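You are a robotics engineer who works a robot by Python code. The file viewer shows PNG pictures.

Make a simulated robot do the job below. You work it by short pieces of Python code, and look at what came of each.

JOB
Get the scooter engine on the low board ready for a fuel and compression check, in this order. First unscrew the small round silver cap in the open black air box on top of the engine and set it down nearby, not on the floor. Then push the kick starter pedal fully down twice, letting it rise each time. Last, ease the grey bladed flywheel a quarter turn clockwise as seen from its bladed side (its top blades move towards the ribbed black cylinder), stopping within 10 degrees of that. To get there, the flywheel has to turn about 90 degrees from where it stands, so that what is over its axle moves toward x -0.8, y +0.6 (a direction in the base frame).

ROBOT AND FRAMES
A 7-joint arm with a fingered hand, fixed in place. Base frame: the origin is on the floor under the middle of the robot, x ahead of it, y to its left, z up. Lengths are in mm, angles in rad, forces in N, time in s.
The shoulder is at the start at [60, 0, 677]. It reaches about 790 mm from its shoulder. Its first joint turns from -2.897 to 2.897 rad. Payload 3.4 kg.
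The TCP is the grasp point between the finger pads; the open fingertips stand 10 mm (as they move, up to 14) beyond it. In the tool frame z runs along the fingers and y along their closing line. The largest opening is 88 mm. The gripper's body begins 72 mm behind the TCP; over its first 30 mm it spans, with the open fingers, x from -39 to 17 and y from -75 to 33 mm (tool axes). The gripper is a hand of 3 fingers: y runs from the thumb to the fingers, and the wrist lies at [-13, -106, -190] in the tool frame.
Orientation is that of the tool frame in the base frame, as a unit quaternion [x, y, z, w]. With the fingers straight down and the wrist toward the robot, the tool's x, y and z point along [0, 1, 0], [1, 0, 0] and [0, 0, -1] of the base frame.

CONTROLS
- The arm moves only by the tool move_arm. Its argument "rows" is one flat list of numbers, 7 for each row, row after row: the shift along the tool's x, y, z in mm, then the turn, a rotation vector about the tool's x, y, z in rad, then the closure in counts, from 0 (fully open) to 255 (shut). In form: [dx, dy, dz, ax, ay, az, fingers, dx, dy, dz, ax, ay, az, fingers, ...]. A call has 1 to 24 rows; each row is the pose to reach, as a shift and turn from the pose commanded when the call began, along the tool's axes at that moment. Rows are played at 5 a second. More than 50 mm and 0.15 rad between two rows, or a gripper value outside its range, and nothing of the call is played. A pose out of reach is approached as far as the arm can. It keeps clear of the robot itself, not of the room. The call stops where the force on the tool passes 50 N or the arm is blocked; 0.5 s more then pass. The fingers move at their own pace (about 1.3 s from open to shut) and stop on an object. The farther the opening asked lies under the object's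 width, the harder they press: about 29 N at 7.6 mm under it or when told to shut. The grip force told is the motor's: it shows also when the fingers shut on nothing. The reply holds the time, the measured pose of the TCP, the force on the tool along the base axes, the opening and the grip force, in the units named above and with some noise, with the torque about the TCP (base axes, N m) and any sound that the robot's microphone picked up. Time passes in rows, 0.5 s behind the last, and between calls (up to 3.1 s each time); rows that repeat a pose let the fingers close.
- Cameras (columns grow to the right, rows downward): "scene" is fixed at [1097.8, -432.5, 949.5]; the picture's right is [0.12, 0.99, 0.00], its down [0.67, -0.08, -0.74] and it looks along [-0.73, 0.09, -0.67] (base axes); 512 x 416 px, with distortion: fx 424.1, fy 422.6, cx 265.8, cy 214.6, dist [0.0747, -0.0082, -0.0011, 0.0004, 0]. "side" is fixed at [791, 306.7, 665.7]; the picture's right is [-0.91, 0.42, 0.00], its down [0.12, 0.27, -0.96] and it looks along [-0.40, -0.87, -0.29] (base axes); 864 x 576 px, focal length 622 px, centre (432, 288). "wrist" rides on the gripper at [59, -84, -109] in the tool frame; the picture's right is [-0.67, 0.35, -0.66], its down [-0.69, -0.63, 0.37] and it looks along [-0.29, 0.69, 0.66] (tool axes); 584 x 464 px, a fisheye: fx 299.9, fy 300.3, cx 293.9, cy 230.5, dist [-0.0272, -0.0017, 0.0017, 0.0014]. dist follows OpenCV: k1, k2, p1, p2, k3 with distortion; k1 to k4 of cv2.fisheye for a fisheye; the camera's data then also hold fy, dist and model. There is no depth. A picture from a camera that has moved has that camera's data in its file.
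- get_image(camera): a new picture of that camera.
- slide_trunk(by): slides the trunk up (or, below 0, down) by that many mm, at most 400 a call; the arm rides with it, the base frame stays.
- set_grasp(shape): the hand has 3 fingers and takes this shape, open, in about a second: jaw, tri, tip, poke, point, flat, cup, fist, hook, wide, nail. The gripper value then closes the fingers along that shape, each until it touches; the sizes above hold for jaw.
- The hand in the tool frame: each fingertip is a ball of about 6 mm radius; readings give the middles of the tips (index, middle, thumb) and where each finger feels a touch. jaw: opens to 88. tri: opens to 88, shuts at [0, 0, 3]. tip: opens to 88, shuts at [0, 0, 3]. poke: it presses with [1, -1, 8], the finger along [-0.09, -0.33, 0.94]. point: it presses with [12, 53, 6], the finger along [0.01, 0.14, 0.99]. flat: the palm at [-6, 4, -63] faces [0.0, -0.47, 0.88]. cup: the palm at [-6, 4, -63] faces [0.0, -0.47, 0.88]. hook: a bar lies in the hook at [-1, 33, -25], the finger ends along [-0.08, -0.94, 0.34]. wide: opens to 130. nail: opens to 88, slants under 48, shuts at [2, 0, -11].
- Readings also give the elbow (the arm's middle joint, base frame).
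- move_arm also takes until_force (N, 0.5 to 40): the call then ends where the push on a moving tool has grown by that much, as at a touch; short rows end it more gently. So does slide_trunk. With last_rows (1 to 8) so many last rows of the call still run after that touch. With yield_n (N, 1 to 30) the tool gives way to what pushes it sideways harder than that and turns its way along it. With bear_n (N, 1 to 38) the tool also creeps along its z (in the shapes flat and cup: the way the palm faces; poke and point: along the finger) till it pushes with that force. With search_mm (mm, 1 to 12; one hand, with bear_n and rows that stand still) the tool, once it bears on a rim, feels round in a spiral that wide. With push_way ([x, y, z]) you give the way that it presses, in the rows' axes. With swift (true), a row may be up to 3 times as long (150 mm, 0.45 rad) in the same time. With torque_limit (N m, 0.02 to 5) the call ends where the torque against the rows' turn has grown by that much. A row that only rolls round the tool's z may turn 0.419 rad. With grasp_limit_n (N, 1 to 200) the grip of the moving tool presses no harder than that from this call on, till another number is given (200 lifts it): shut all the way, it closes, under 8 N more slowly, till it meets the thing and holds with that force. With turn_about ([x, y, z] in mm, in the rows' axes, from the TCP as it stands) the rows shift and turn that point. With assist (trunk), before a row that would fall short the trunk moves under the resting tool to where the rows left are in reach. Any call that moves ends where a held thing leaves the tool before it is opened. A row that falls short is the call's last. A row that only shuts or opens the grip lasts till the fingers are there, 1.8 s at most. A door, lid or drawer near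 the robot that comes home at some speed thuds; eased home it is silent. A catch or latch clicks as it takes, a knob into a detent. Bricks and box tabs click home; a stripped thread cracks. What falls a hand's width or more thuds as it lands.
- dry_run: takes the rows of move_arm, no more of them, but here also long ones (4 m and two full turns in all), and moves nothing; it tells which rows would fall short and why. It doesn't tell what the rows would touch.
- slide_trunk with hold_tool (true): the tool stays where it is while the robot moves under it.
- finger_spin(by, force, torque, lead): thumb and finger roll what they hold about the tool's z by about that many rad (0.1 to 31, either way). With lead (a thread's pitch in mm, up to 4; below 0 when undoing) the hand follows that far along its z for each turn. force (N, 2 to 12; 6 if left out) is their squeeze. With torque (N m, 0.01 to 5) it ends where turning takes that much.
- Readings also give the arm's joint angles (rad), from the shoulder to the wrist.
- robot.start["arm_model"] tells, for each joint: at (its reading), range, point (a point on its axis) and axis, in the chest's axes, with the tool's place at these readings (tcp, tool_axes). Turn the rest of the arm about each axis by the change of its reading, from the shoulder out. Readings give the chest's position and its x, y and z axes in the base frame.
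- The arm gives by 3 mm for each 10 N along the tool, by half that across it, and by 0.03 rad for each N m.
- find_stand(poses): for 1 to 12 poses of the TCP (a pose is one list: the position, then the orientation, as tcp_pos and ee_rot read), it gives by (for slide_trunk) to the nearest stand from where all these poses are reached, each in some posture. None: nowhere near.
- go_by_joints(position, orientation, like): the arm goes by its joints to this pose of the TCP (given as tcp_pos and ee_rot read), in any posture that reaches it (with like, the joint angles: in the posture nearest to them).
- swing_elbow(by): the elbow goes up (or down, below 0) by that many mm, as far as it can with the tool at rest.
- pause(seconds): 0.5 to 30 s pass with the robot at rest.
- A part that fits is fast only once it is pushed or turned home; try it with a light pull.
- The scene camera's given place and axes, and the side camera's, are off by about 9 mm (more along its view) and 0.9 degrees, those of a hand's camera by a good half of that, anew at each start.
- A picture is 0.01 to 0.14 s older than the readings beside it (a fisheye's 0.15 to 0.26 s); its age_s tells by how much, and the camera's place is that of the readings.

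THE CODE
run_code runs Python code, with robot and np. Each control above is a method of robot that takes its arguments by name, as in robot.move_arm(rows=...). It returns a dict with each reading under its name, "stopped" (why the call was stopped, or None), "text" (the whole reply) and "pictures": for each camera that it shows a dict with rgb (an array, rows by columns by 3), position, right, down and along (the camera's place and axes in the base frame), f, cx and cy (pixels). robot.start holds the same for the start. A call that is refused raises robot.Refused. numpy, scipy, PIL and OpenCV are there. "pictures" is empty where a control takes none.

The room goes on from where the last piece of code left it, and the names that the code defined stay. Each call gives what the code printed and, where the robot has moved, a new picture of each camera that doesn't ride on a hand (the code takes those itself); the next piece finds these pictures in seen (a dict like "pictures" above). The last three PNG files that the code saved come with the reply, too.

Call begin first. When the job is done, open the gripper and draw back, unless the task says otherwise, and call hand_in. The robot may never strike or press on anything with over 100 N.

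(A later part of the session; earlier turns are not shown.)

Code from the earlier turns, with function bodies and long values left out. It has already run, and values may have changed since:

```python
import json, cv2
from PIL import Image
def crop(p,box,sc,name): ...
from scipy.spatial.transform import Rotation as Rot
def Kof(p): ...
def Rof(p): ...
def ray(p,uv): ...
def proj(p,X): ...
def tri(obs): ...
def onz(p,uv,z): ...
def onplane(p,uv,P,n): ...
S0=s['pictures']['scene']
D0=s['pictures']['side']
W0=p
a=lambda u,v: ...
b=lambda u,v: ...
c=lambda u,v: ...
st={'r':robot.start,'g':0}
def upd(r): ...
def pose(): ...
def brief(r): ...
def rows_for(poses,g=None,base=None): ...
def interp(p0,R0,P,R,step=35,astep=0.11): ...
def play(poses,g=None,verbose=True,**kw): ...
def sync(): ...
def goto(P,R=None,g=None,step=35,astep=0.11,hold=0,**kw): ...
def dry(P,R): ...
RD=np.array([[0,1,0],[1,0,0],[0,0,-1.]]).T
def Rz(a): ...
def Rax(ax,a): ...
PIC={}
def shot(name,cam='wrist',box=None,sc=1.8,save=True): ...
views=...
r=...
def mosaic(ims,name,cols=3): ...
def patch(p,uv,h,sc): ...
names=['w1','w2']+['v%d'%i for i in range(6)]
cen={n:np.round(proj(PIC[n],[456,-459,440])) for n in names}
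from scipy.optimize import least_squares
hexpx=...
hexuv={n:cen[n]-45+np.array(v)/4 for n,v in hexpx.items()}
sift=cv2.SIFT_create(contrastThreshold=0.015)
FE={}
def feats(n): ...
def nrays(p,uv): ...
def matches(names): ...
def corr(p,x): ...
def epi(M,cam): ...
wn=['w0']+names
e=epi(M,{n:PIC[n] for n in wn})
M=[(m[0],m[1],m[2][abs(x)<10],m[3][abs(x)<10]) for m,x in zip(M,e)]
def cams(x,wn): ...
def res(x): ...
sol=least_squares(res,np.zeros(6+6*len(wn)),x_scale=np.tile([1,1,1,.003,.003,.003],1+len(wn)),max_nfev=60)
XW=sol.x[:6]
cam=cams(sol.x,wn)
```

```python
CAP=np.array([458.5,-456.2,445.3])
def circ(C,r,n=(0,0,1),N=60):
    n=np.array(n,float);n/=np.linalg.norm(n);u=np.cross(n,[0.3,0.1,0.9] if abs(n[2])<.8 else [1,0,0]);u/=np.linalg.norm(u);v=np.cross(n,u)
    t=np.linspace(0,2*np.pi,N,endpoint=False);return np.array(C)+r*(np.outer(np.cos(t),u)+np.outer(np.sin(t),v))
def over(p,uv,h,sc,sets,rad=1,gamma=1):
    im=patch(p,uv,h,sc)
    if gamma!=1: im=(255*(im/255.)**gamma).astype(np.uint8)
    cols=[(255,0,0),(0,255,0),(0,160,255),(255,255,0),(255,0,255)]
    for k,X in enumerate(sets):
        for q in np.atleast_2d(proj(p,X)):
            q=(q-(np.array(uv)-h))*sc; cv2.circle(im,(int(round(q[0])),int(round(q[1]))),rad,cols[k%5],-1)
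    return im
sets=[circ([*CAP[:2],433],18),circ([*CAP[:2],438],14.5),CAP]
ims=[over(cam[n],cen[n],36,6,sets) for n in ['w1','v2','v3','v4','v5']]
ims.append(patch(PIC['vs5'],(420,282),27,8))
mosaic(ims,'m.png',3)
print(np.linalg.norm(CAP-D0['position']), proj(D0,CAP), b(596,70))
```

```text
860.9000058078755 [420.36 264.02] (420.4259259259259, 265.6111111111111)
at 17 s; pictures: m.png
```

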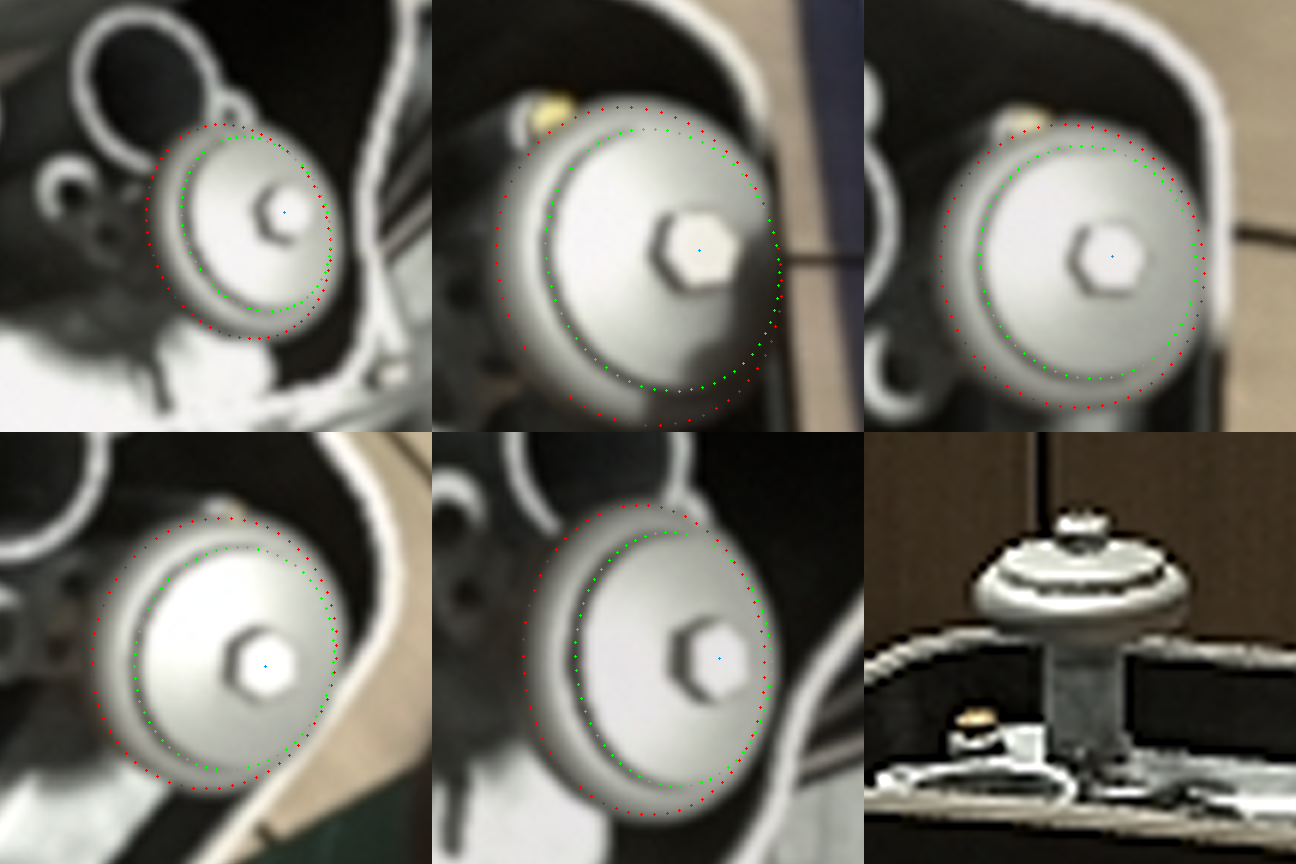

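```python
RC=Rz(-70)@RD
r=goto([CAP[0],CAP[1],490],RC,g=0,hold=1)
r=goto([CAP[0],CAP[1],475],RC,g=140,hold=6); print(r['fingertips'],r['finger_gap'])
r=goto([CAP[0],CAP[1],475],RC,g=85,hold=5); print(r['text'])
p=shot('h0')
# board corner / brush
d=lambda u,v:((u+.5)/1.8-.5,(v+.5)/1.8-.5)
print('board corner',tri([(cam['w1'],d(164,247)),(cam['w2'],d(117,239)),(S0,(403,350))]))
print('brush corner',tri([(cam['w1'],d(262,285)),(cam['w2'],d(217,278)),(S0,a(890,803))]))
print('board corner2',tri([(D0,(557,515)),(S0,a(660,385))]))
print('rag corner',tri([(cam['w1'],d(113,342)),(cam['w2'],d(63,341)),(S0,a(955,607))]))
shot('hs','side',box=(340,150,520,330),sc=5)
```

```text
{'stopped': None, 'time_s': 21.0, 'tcp_pos': [457.3, -457.4, 489.9], 'ee_rot': [0.985, 0.173, 0.0, 0.0], 'contact_force': [-0.3, 0.4, -0.2], 'torque': [0.0, -0.01, -0.01], 'finger_gap': 86.3, 'finger_force': 0.1, 'joint angles': [0.269, 0.965, -0.953, 1.21, 0.716, 0.677, 0.073], 'elbow': [270.9, -83.0, 729.5]}
{'stopped': None, 'time_s': 22.7, 'tcp_pos': [458.2, -457.8, 474.5], 'ee_rot': [0.985, 0.174, 0.0, 0.001], 'contact_force': [-0.2, 0.7, -0.2], 'torque': [0.0, -0.01, 0.01], 'finger_gap': 38.2, 'finger_force': 0.0, 'joint angles': [0.272, 0.983, -0.932, 1.227, 0.724, 0.639, 0.068], 'elbow': [273.4, -87.2, 728.3]}
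[[0.2, 25.0, 4.1], [-8.3, -2.8, -39.6], [-0.4, -26.9, 3.4]] 38.2
{'stopped': None, 'time_s': 24.5, 'tcp_pos': [458.2, -457.8, 474.5], 'ee_rot': [0.985, 0.174, 0.0, 0.001], 'contact_force': [-0.2, -0.6, 0.2], 'torque': [-0.05, 0.0, -0.05], 'finger_gap': 59.9, 'finger_force': 0.2, 'joint angles': [0.272, 0.983, -0.932, 1.227, 0.724, 0.639, 0.068], 'elbow': [273.4, -87.2, 728.3]}
time_s: 24.5
tcp_pos: [458.2, -457.8, 474.5]
ee_rot: [0.985, 0.174, 0.0, 0.001]
contact_force: [-0.2, -0.6, 0.2]
mean force: [0.0, -0.12, -0.09]
torque: [-0.05, 0.0, -0.05]
finger_gap: 59.9
finger_force: 0.2
shape: tip
fingertips: [[-0.2, 34.0, 4.1], [-7.0, -3.4, -39.2], [-0.1, -35.6, 2.7]]
joint angles: [0.272, 0.983, -0.932, 1.227, 0.724, 0.639, 0.068]
elbow: [273.4, -87.2, 728.3]
joints allow a turn about the tool's z of: [0.873, -1.396]
trunk travel left (down, up): [-73.0, 517.0]
chest position: [-0.8, -0.3, 600.4]
chest axes: [[1.0, 0.0, 0.0001], [0.0, 1.0, 0.0001], [-0.0001, -0.0001, 1.0]]
board corner (array([640.93, -69.72,  95.96]), array([4.33, 1.44, 4.64]))
brush corner (array([ 700.84, -199.31,  110.52]), array([2.08, 1.73, 3.81]))
board corner2 (array([ 342.35, -281.83,  106.13]), array([14.71, 14.71]))
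rag corner (array([ 531.03, -100.51,   31.55]), array([2.44, 3.64, 4.62]))
at 25 s; pictures: scene, side, h0.png, hs.png
```

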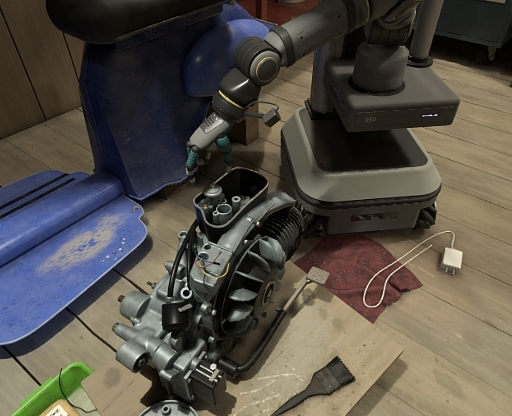

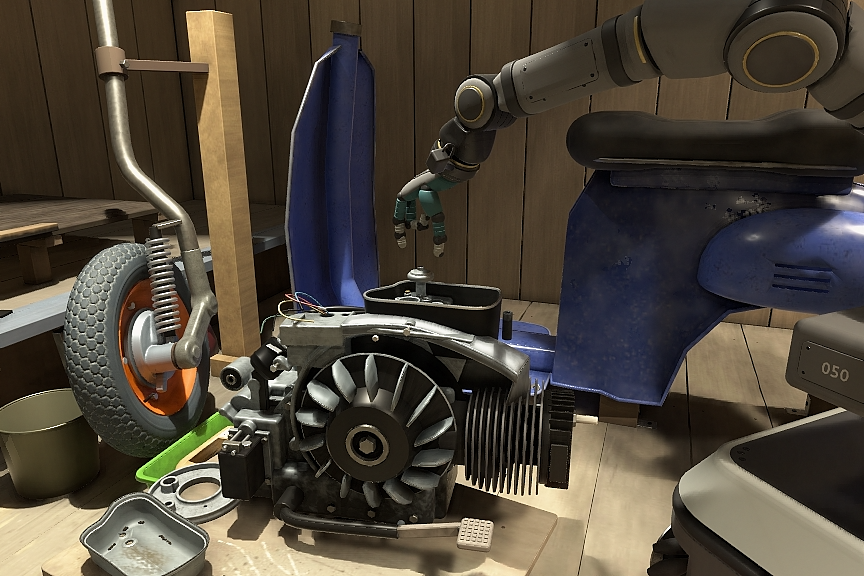

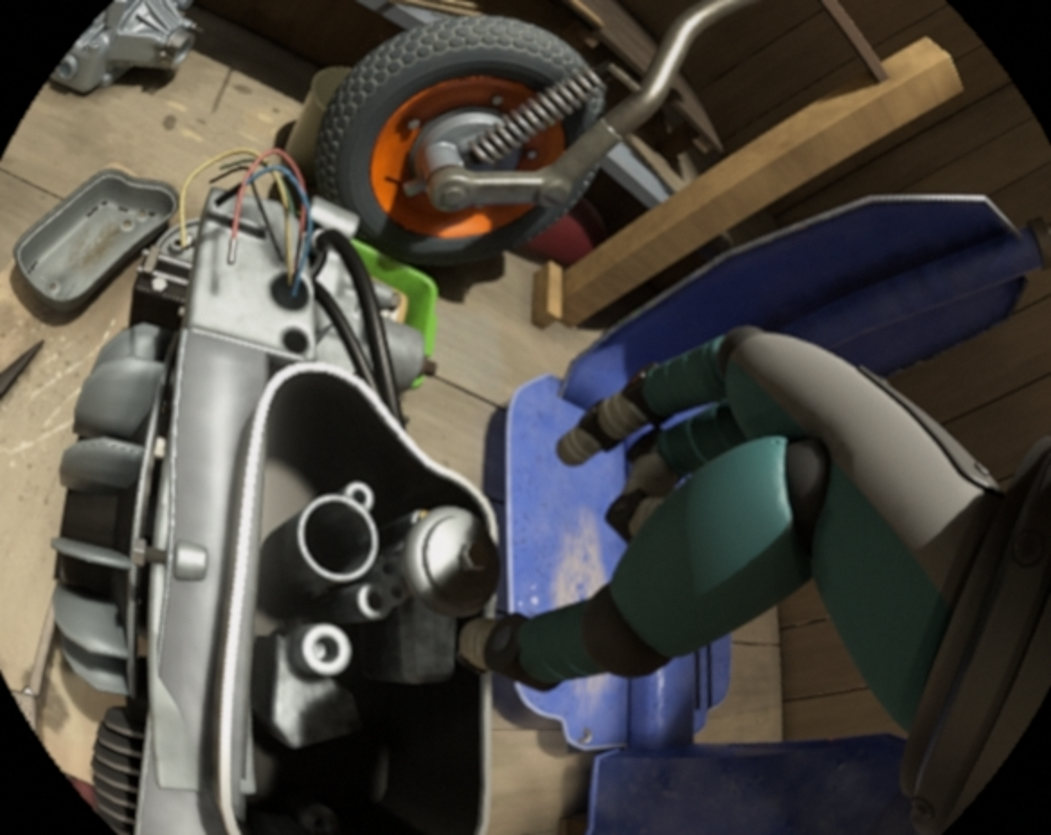

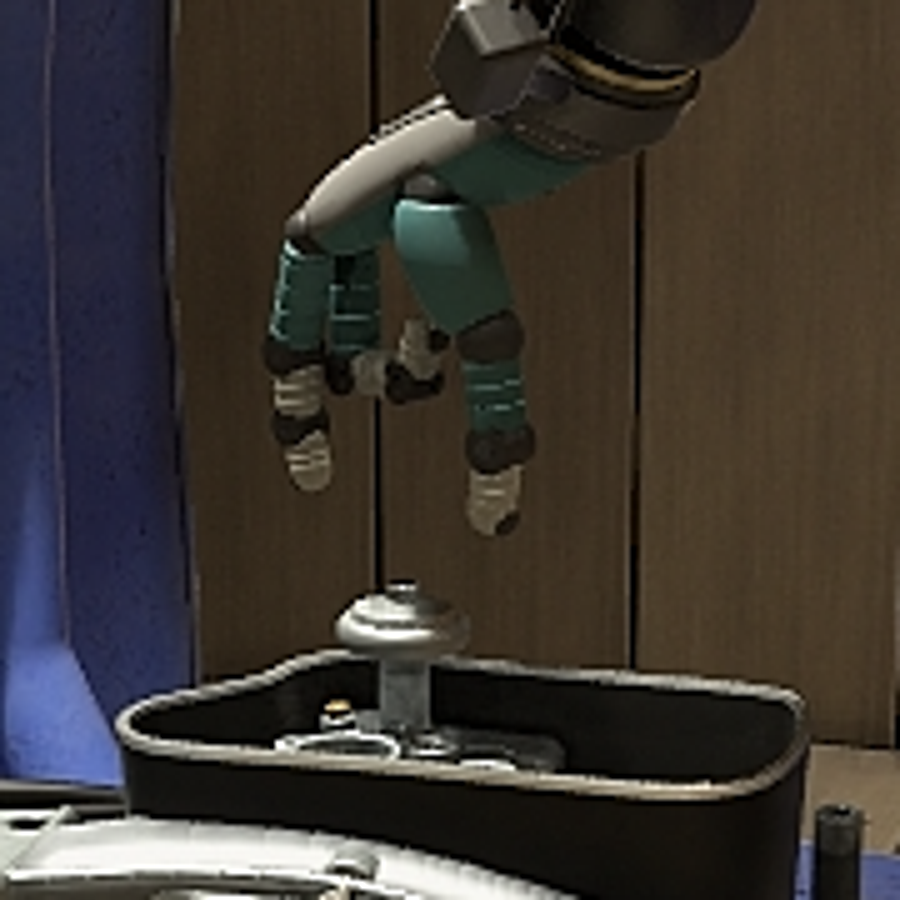

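```python
def fine(P,R=None,n=2,tol=0.6):
    R=st['cR'] if R is None else R
    for i in range(n):
        pm,Rm=pose()
        if np.linalg.norm(pm-P)<tol and Rot.from_matrix(Rm.T@R).magnitude()<0.006: break
        sync(); r=goto(P,R,hold=1,verbose=False)
    st['cp'],st['cR']=np.array(P,float),R
    print('fine',pose()[0])
sync()
r=goto([CAP[0],CAP[1],435],RC,step=10,hold=1,until_force=4)
fine([CAP[0],CAP[1],435],RC); print(st['r']['text'])
p=shot('h1',save=False)
pc=corr(p,XW)
Image.fromarray(over(pc,proj(pc,[*CAP[:2],433]),110,4,sets)).save('h1.png')
shot('hs','side',box=(370,210,480,320),sc=8)
```

```text
{'stopped': None, 'time_s': 26.6, 'tcp_pos': [457.4, -456.7, 434.5], 'ee_rot': [0.985, 0.174, -0.001, 0.001], 'contact_force': [0.2, -0.7, 0.3], 'torque': [0.02, -0.01, 0.03], 'finger_gap': 59.9, 'finger_force': 0.2, 'joint angles': [0.29, 1.03, -0.878, 1.26, 0.75, 0.552, 0.051], 'elbow': [278.0, -92.2, 715.5]}
fine [ 460. -456.  434.]
time_s: 27.9
tcp_pos: [460.0, -456.0, 434.0]
ee_rot: [0.985, 0.175, 0.0, -0.003]
contact_force: [1.4, 0.0, 0.3]
torque: [-0.04, 0.0, -0.03]
finger_gap: 59.9
finger_force: 0.1
shape: tip
fingertips: [[-0.2, 34.0, 4.1], [-7.0, -3.4, -39.2], [-0.1, -35.6, 2.7]]
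joint angles: [0.293, 1.035, -0.878, 1.243, 0.749, 0.567, 0.058]
elbow: [276.8, -91.5, 711.9]
joints allow a turn about the tool's z of: [0.873, -1.396]
trunk travel left (down, up): [-73.0, 517.0]
chest position: [-0.7, -0.3, 600.4]
chest axes: [[1.0, 0.0, 0.0001], [0.0, 1.0, 0.0001], [-0.0001, -0.0001, 1.0]]
at 28 s; pictures: scene, side, h1.png, hs.png
```

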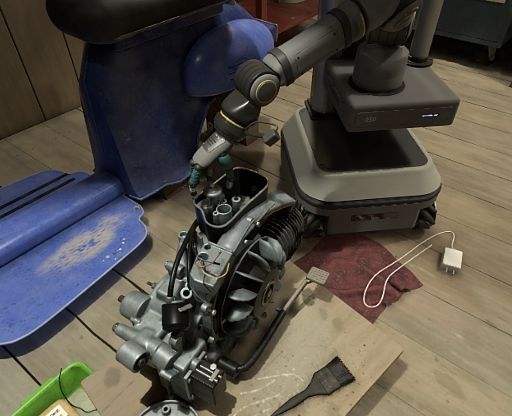

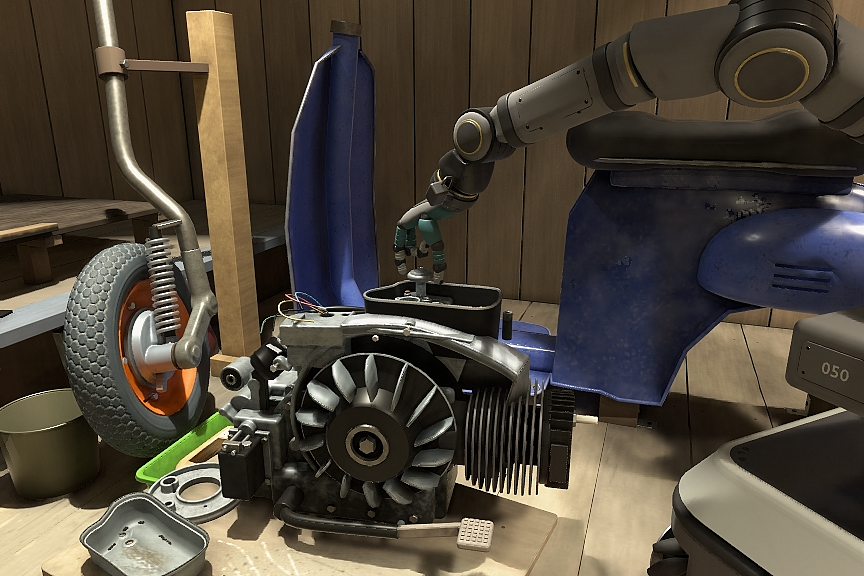

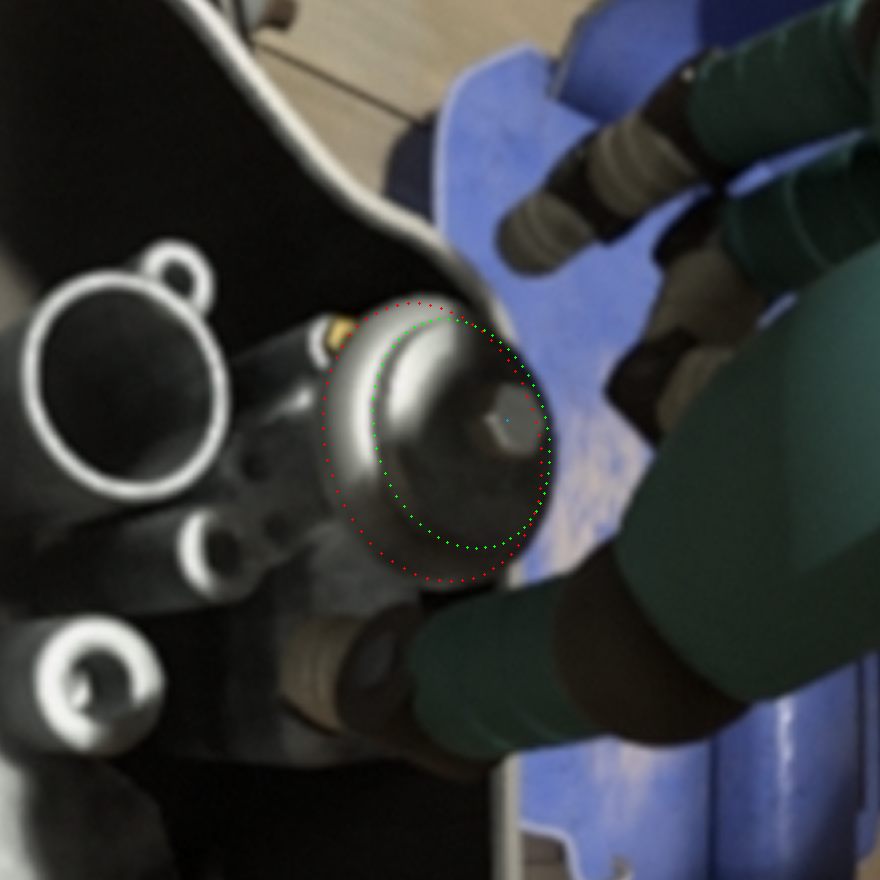

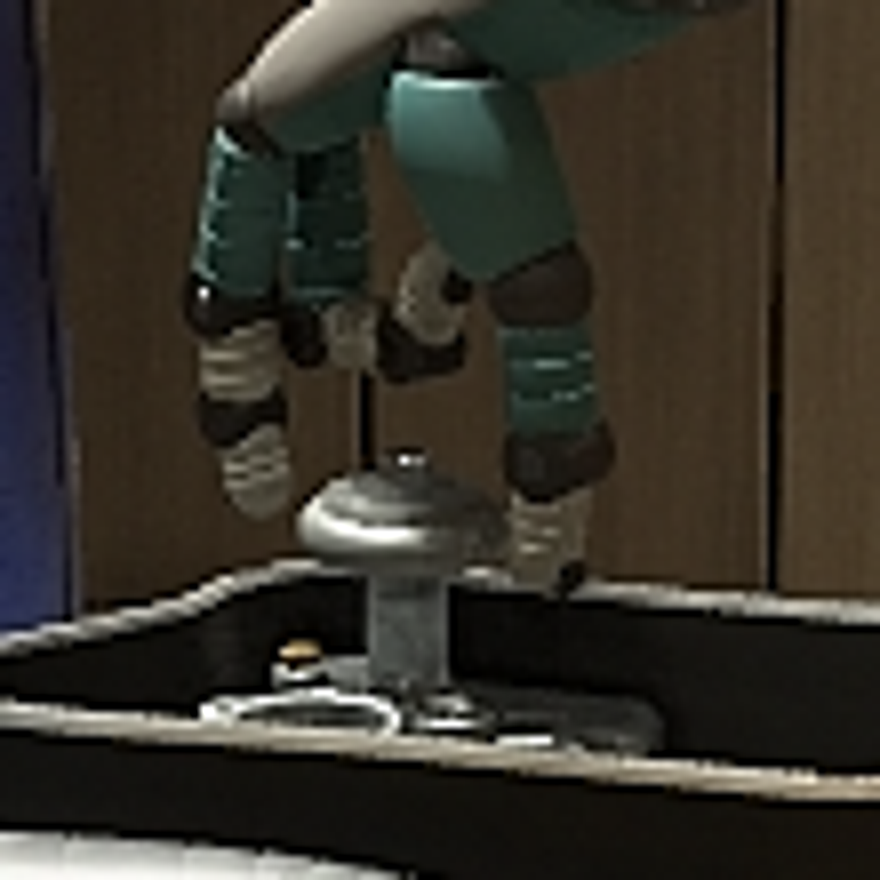

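```python
sync()
r=goto([458.7,-456.3,434.3],RC,hold=1)
r=play([(st['cp'],RC)]*5,g=170,grasp_limit_n=8); print(r['text'])
p=shot('h2',save=False);pc=corr(p,XW)
Image.fromarray(over(pc,proj(pc,[*CAP[:2],433]),110,4,[])).save('h1.png')
```

```text
{'stopped': None, 'time_s': 28.4, 'tcp_pos': [458.6, -455.9, 435.9], 'ee_rot': [0.985, 0.17, -0.001, 0.002], 'contact_force': [0.3, -0.8, 0.1], 'torque': [0.01, -0.02, -0.01], 'finger_gap': 59.9, 'finger_force': 0.1, 'joint angles': [0.283, 1.033, -0.888, 1.251, 0.745, 0.562, 0.072], 'elbow': [278.7, -92.3, 713.9]}
{'stopped': None, 'time_s': 30.4, 'tcp_pos': [458.6, -455.7, 436.1], 'ee_rot': [0.985, 0.17, -0.001, 0.002], 'contact_force': [-0.3, 1.6, 1.7], 'torque': [-0.02, 0.0, 0.01], 'finger_gap': 32.2, 'finger_force': 5.0, 'joint angles': [0.283, 1.033, -0.888, 1.251, 0.745, 0.562, 0.072], 'elbow': [278.7, -92.3, 713.9]}
time_s: 30.4
tcp_pos: [458.6, -455.7, 436.1]
ee_rot: [0.985, 0.17, -0.001, 0.002]
contact_force: [-0.3, 1.6, 1.7]
mean force: [-0.23, 0.56, 0.47]
torque: [-0.02, 0.0, 0.01]
finger_gap: 32.2
finger_force: 5.0
shape: tip
fingertips: [[-0.2, 20.3, 3.1], [-6.5, -1.6, -47.0], [0.3, -23.2, 1.6]]
touch: [[0.0, 17.2, 4.3], -, [-0.1, -19.8, 4.8]]
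joint angles: [0.283, 1.033, -0.888, 1.251, 0.745, 0.562, 0.072]
elbow: [278.7, -92.3, 713.9]
joints allow a turn about the tool's z of: [0.873, -1.396]
trunk travel left (down, up): [-73.0, 517.0]
chest position: [-0.8, -0.2, 600.4]
chest axes: [[1.0, 0.0, 0.0001], [0.0, 1.0, 0.0], [-0.0001, 0.0, 1.0]]
at 30 s; pictures: scene, side, h1.png
```

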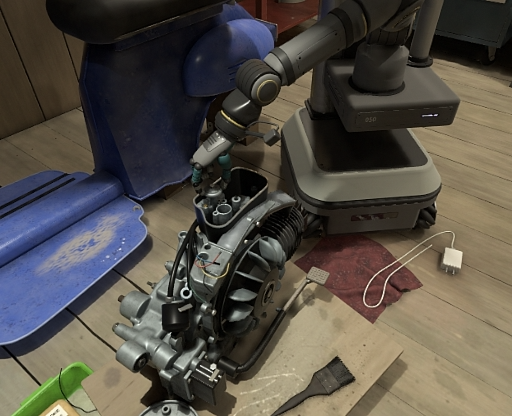

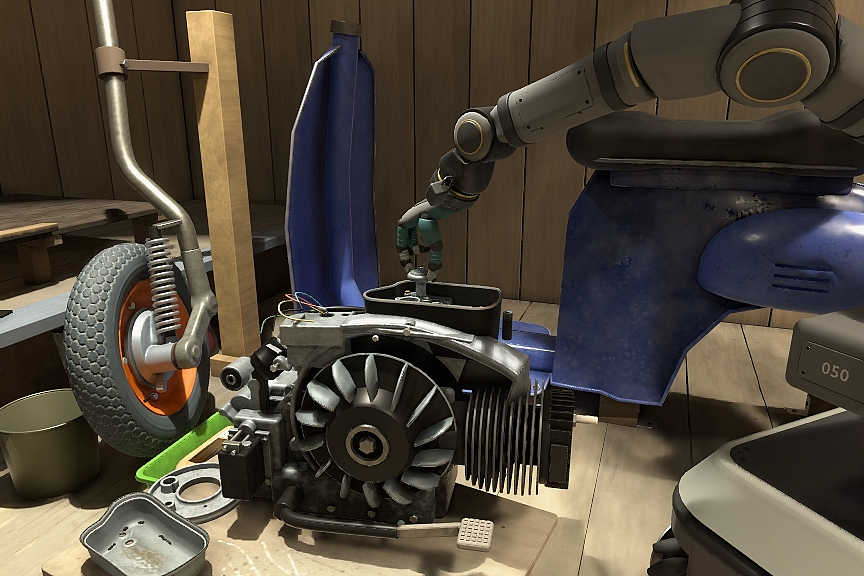

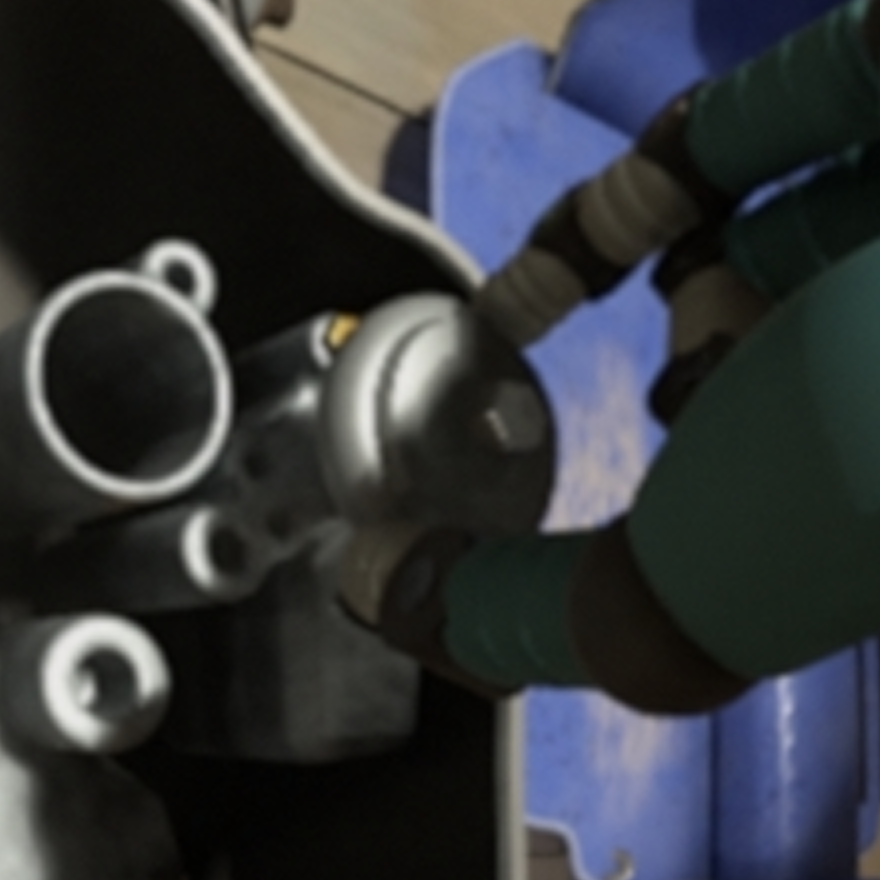

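```python
r=play([(st['cp'],RC)]*3,g=110,verbose=False)
sync()
r=goto([458.4,-455.2,432.8],RC,hold=1)
r=play([(st['cp'],RC)]*5,g=175,grasp_limit_n=10); print(r['text'])
p=shot('h3',save=False);pc=corr(p,XW); i1=over(pc,proj(pc,[*CAP[:2],433]),80,4,[],gamma=0.7)
r=upd(robot.finger_spin(by=-1.5,force=10,lead=-1.5)); print(r['text'])
p=shot('h4',save=False);pc=corr(p,XW); i2=over(pc,proj(pc,[*CAP[:2],433]),80,4,[],gamma=0.7)
mosaic([i1,i2],'m.png',2)
```

```text
{'stopped': None, 'time_s': 32.9, 'tcp_pos': [459.2, -455.1, 434.3], 'ee_rot': [0.985, 0.174, 0.004, 0.003], 'contact_force': [-0.2, -0.4, 0.9], 'torque': [-0.01, -0.04, 0.0], 'finger_gap': 49.0, 'finger_force': 0.0, 'joint angles': [0.286, 1.025, -0.871, 1.267, 0.754, 0.539, 0.049], 'elbow': [277.2, -91.4, 715.3]}
{'stopped': None, 'time_s': 34.9, 'tcp_pos': [458.7, -455.1, 433.1], 'ee_rot': [0.985, 0.174, 0.004, 0.003], 'contact_force': [1.0, 0.0, 0.5], 'torque': [-0.01, -0.02, 0.05], 'finger_gap': 30.1, 'finger_force': 9.3, 'joint angles': [0.288, 1.026, -0.869, 1.267, 0.756, 0.538, 0.047], 'elbow': [278.6, -93.7, 716.4]}
time_s: 34.9
tcp_pos: [458.7, -455.1, 433.1]
ee_rot: [0.985, 0.174, 0.004, 0.003]
contact_force: [1.0, 0.0, 0.5]
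mean force: [-0.14, 0.01, 0.12]
torque: [-0.01, -0.02, 0.05]
finger_gap: 30.1
finger_force: 9.3
shape: tip
fingertips: [[-0.5, 20.3, 4.1], [-6.7, -2.6, -46.6], [0.2, -23.2, 2.0]]
touch: [[-0.7, 17.4, 2.9], -, [-0.2, -19.2, 1.8]]
joint angles: [0.288, 1.026, -0.869, 1.267, 0.756, 0.538, 0.047]
elbow: [278.6, -93.7, 716.4]
joints allow a turn about the tool's z of: [0.873, -1.396]
trunk travel left (down, up): [-73.0, 517.0]
chest position: [-0.7, -0.3, 600.3]
chest axes: [[1.0, 0.0, 0.0], [0.0, 1.0, 0.0001], [0.0, -0.0001, 1.0]]
time_s: 56.1
tcp_pos: [458.1, -455.1, 433.4]
ee_rot: [0.921, 0.39, -0.003, 0.001]
contact_force: [-0.7, -0.1, 0.7]
mean force: [0.14, -0.02, -0.02]
torque: [-0.01, 0.01, 0.01]
finger_gap: 40.9
finger_force: 0.0
shape: tip
fingertips: [[0.0, 27.3, 3.8], [-7.4, -2.6, -39.5], [0.8, -26.6, 3.3]]
joint angles: [0.637, 0.866, -0.401, 1.274, 0.74, 0.476, -0.609]
elbow: [227.4, -139.4, 743.8]
trunk travel left (down, up): [-73.0, 517.0]
chest position: [-0.8, -0.3, 600.4]
chest axes: [[1.0, 0.0, 0.0002], [0.0, 1.0, 0.0002], [-0.0002, -0.0002, 1.0]]
fingers rolled: -1.501
strokes: 3
at 56 s; pictures: scene, side, m.png
```

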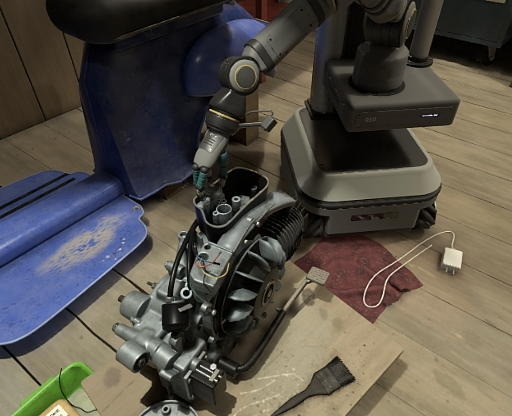

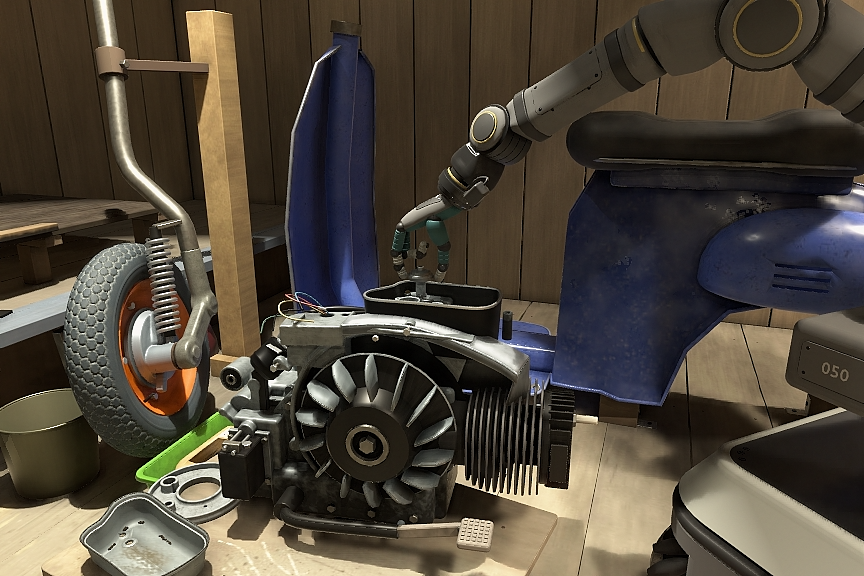

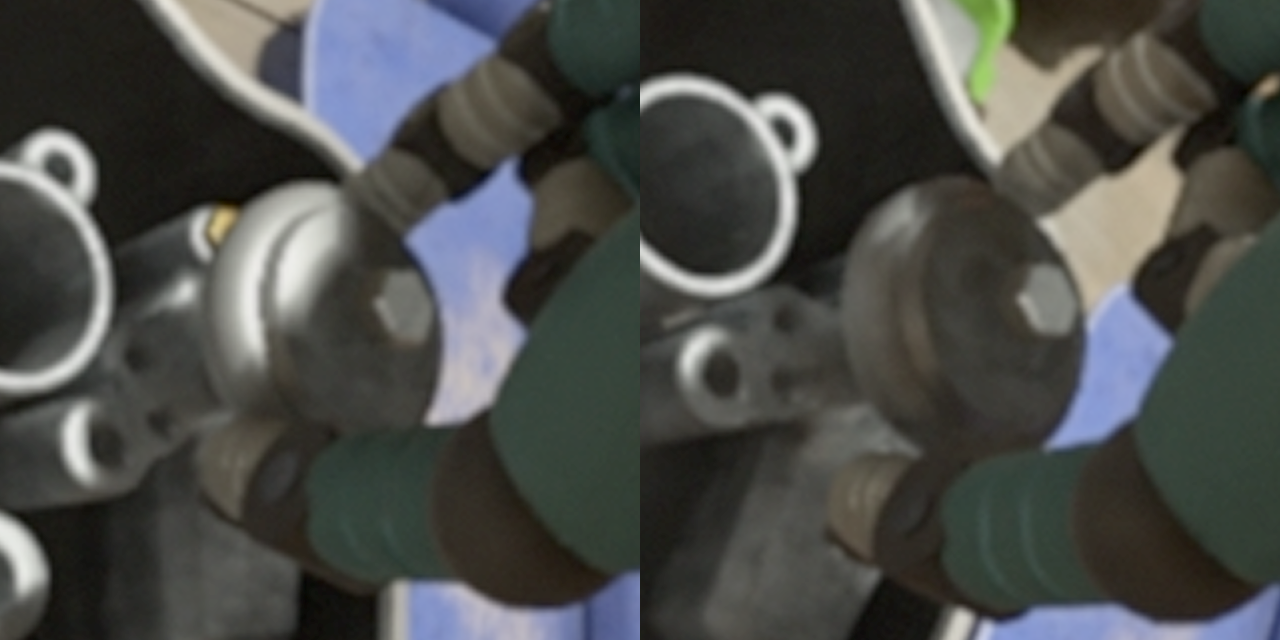

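```python
r=upd(robot.finger_spin(by=-3.2,force=10,lead=-2.5)); print(r['text'])
p=shot('h5',save=False);pc=corr(p,XW); i3=over(pc,proj(pc,[*CAP[:2],433]),80,4,sets,gamma=0.7)
q=shot('hs2','side',save=False)
mosaic([i3,patch(PIC['hs'],(420,275),40,8),patch(q,(420,275),40,8)],'m.png',3)
```

```text
time_s: 92.2
tcp_pos: [458.9, -454.7, 433.9]
ee_rot: [0.909, 0.416, -0.007, 0.001]
contact_force: [0.5, 0.9, -0.5]
mean force: [0.23, 0.09, -0.26]
torque: [0.0, 0.0, 0.01]
finger_gap: 39.2
finger_force: 0.0
shape: tip
fingertips: [[0.1, 26.0, 4.9], [-8.1, -2.7, -39.3], [0.8, -26.6, 3.3]]
joint angles: [0.761, 0.843, -0.223, 1.258, 0.565, 0.466, -0.583]
elbow: [212.2, -153.4, 746.8]
trunk travel left (down, up): [-73.0, 517.0]
chest position: [-0.8, -0.3, 600.4]
chest axes: [[1.0, 0.0, 0.0002], [0.0, 1.0, 0.0002], [-0.0002, -0.0002, 1.0]]
fingers rolled: -3.194
strokes: 4
at 92 s; pictures: scene, side, m.png
```

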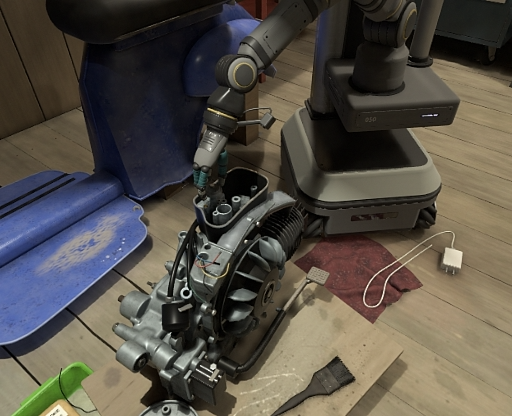

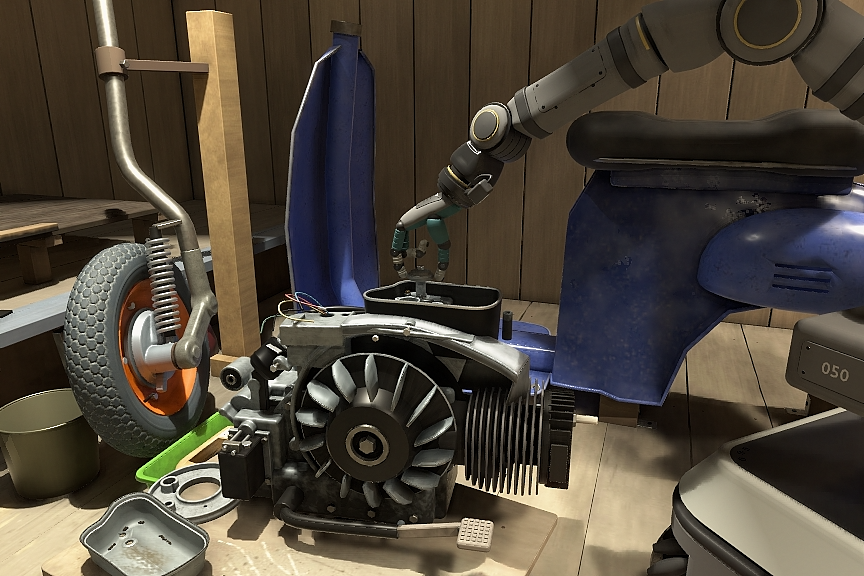

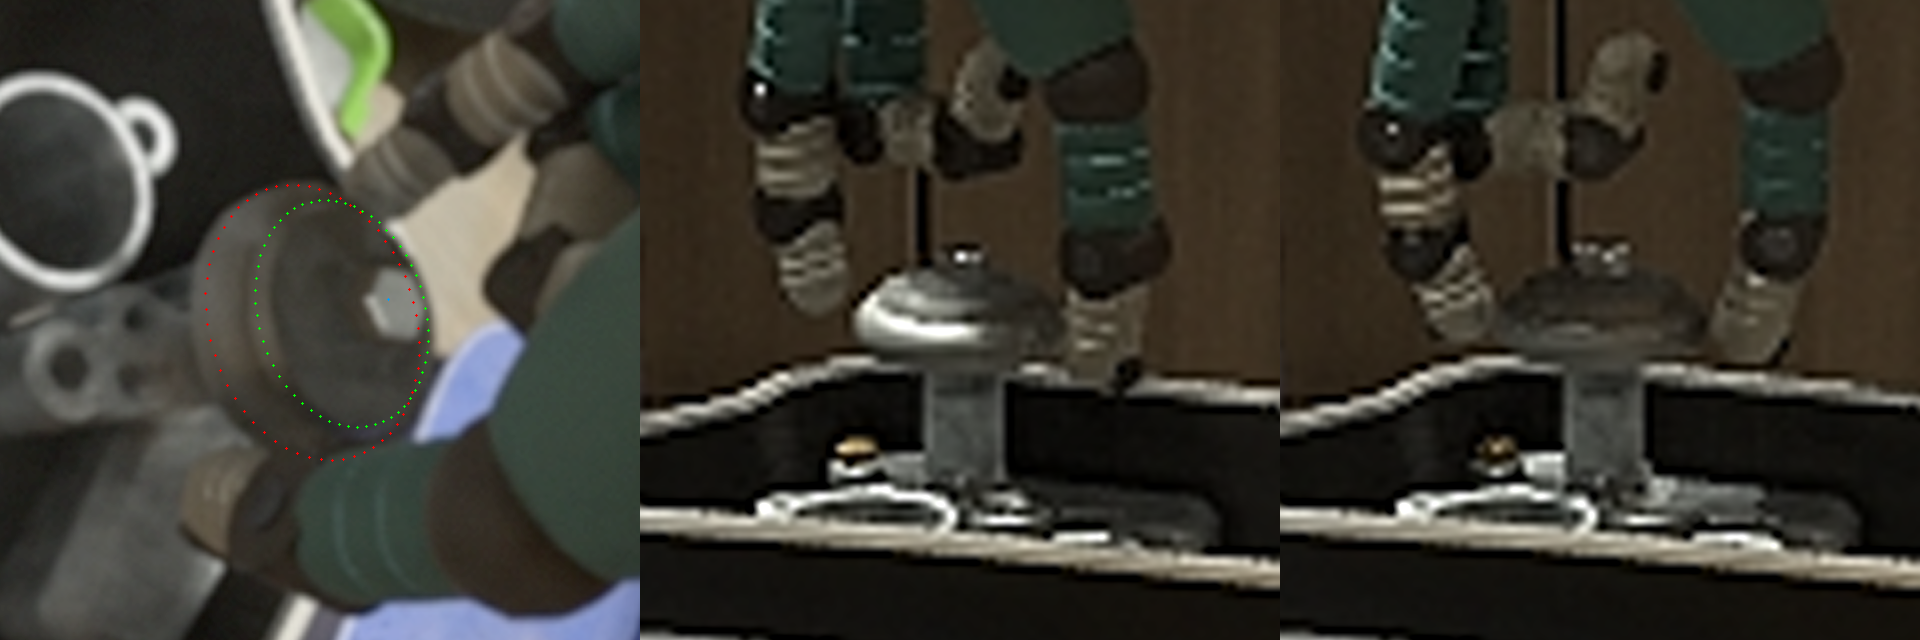

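```python
r=upd(robot.finger_spin(by=-3.7,force=10,lead=-1.5)); print(r['text'])
p=shot('h6',save=False);pc=corr(p,XW); i3=over(pc,proj(pc,[*CAP[:2],433]),80,4,sets,gamma=0.7)
q=shot('hs3','side',save=False)
mosaic([i3,patch(PIC['hs'],(420,275),40,8),patch(q,(420,275),40,8)],'m.png',3)
```

```text
time_s: 137.7
tcp_pos: [457.5, -454.8, 436.7]
ee_rot: [0.982, 0.187, -0.006, 0.002]
contact_force: [-0.2, 0.5, 0.7]
mean force: [0.18, -0.05, 0.88]
torque: [-0.01, 0.01, 0.0]
finger_gap: 38.0
finger_force: 0.0
shape: tip
fingertips: [[0.7, 24.5, 2.9], [-6.9, -2.8, -40.2], [-0.7, -25.2, 2.4]]
joint angles: [0.433, 0.913, -0.6, 1.262, 0.344, 0.482, 0.246]
elbow: [253.1, -110.7, 737.3]
trunk travel left (down, up): [-73.0, 517.0]
chest position: [-0.8, -0.3, 600.4]
chest axes: [[1.0, 0.0, 0.0001], [0.0, 1.0, 0.0001], [-0.0001, -0.0001, 1.0]]
fingers rolled: -3.7
strokes: 5
at 138 s; pictures: scene, side, m.png
```

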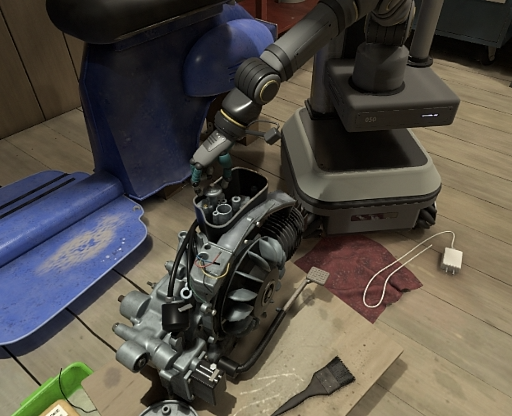

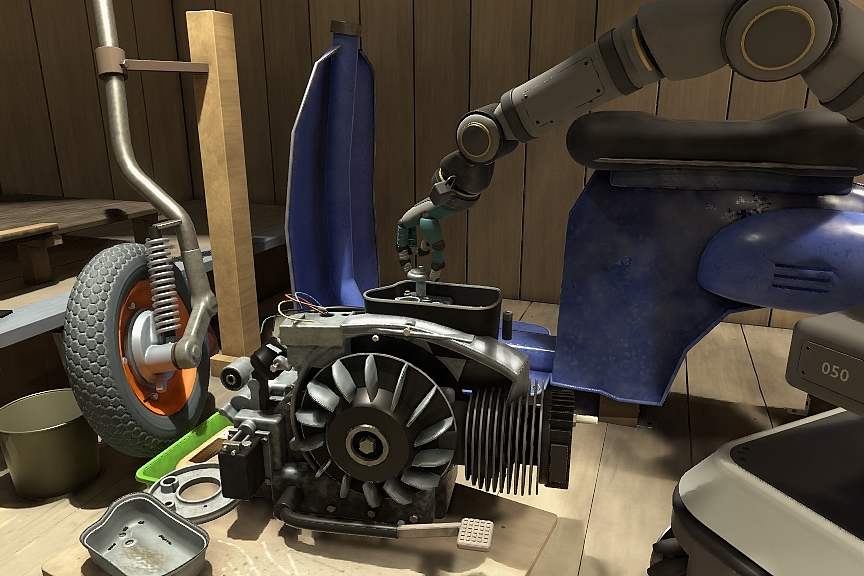

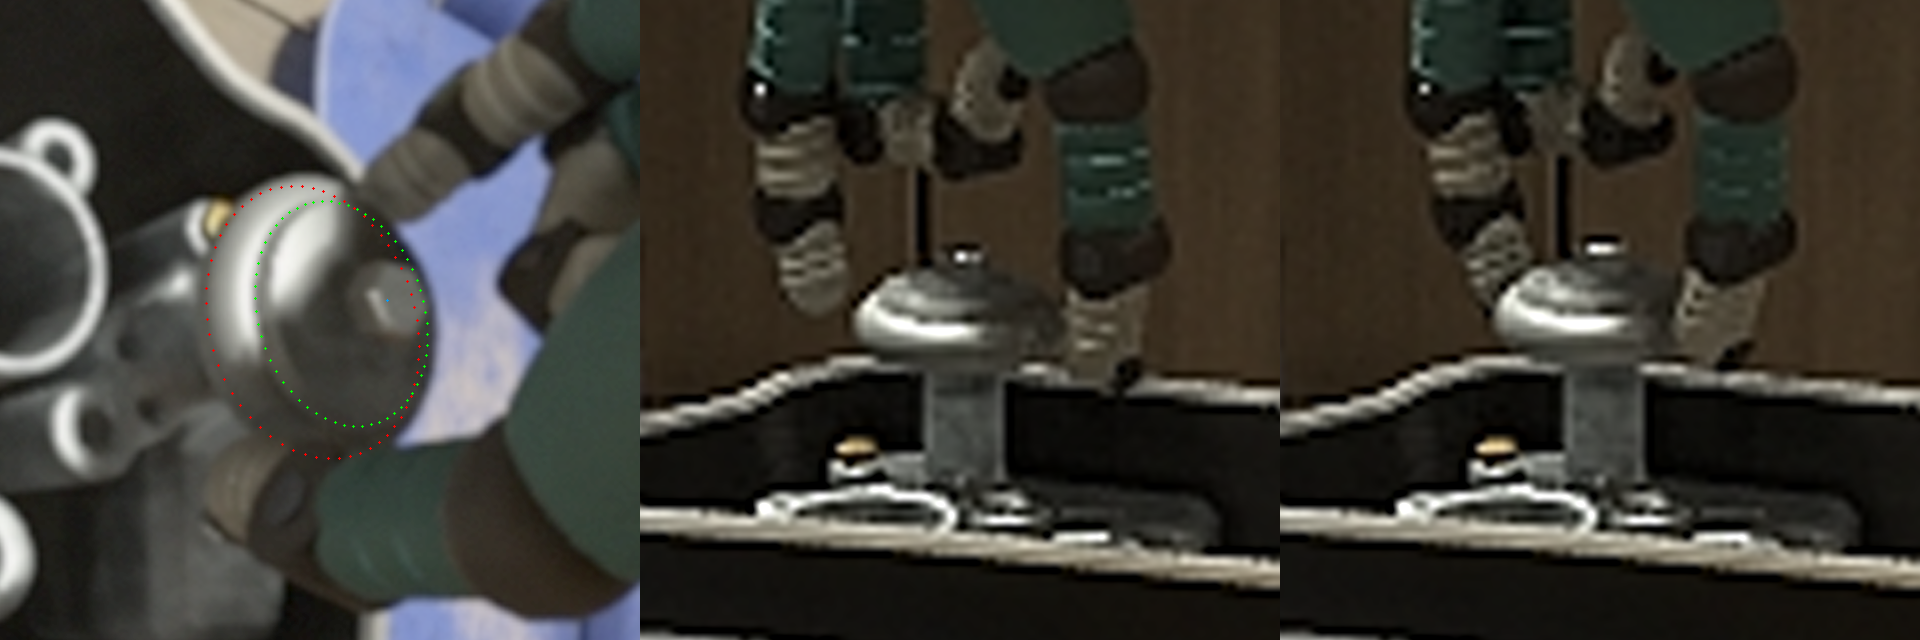

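```python
sync(); st['g']=120
r=play([(st['cp'],st['cR'])]*2,g=120,verbose=False)
r=goto([458.7,-455.4,434.2],RC,hold=2)
r=play([(st['cp'],RC)]*5,g=175,grasp_limit_n=10); print(r['touch'],r['fingertips'],r.get('mean force'))
r=upd(robot.finger_spin(by=-5,force=10,lead=-1.0)); print(r['text'])
p=shot('h7',save=False);pc=corr(p,XW); i3=over(pc,proj(pc,[*CAP[:2],433]),80,4,sets,gamma=0.7)
q=shot('hs3','side',save=False)
mosaic([i3,patch(PIC['hs'],(420,275),40,8),patch(q,(420,275),40,8)],'m.png',3)
```

```text
{'stopped': None, 'time_s': 139.2, 'tcp_pos': [458.8, -455.0, 435.9], 'ee_rot': [0.985, 0.174, 0.0, 0.0], 'contact_force': [0.0, 0.5, 1.1], 'torque': [0.0, -0.04, 0.01], 'finger_gap': 44.3, 'finger_force': 0.2, 'joint angles': [0.426, 0.925, -0.611, 1.253, 0.351, 0.49, 0.278], 'elbow': [260.1, -110.6, 734.5]}
{'stopped': None, 'time_s': 141.5, 'tcp_pos': [458.8, -455.0, 435.7], 'ee_rot': [0.985, 0.174, 0.0, 0.0], 'contact_force': [-0.2, -0.9, -0.2], 'torque': [0.0, 0.01, 0.02], 'finger_gap': 29.7, 'finger_force': 6.8, 'joint angles': [0.428, 0.927, -0.611, 1.253, 0.351, 0.49, 0.278], 'elbow': [260.1, -110.6, 734.5]}
[[0.2, 16.7, 3.4], None, [-0.4, -19.0, 1.4]] [[0.2, 20.9, 3.6], [-6.5, -1.9, -49.2], [0.2, -22.8, 1.9]] [-0.12, -0.36, 0.27]
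time_s: 156.3
tcp_pos: [456.6, -455.4, 438.7]
ee_rot: [0.767, 0.642, 0.003, -0.001]
contact_force: [0.9, -0.3, -0.9]
torque: [-0.01, 0.0, 0.01]
finger_gap: 31.3
finger_force: 10.5
shape: tip
fingertips: [[1.3, 21.0, 2.9], [-6.5, -1.9, -49.2], [0.5, -21.7, 1.5]]
touch: [[0.3, 17.1, 3.3], -, [-0.4, -17.8, 1.1]]
joint angles: [1.129, 0.991, 0.262, 0.988, 0.375, 0.771, -1.072]
elbow: [169.8, -211.9, 716.2]
trunk travel left (down, up): [-73.0, 517.0]
chest position: [-0.9, -0.4, 600.4]
chest axes: [[1.0, 0.0, 0.0003], [0.0, 1.0, 0.0004], [-0.0003, -0.0004, 1.0]]
fingers rolled: -2.094
strokes: 2
stopped: it has come off its thread and is still held
at 156 s; pictures: scene, side, m.png
```

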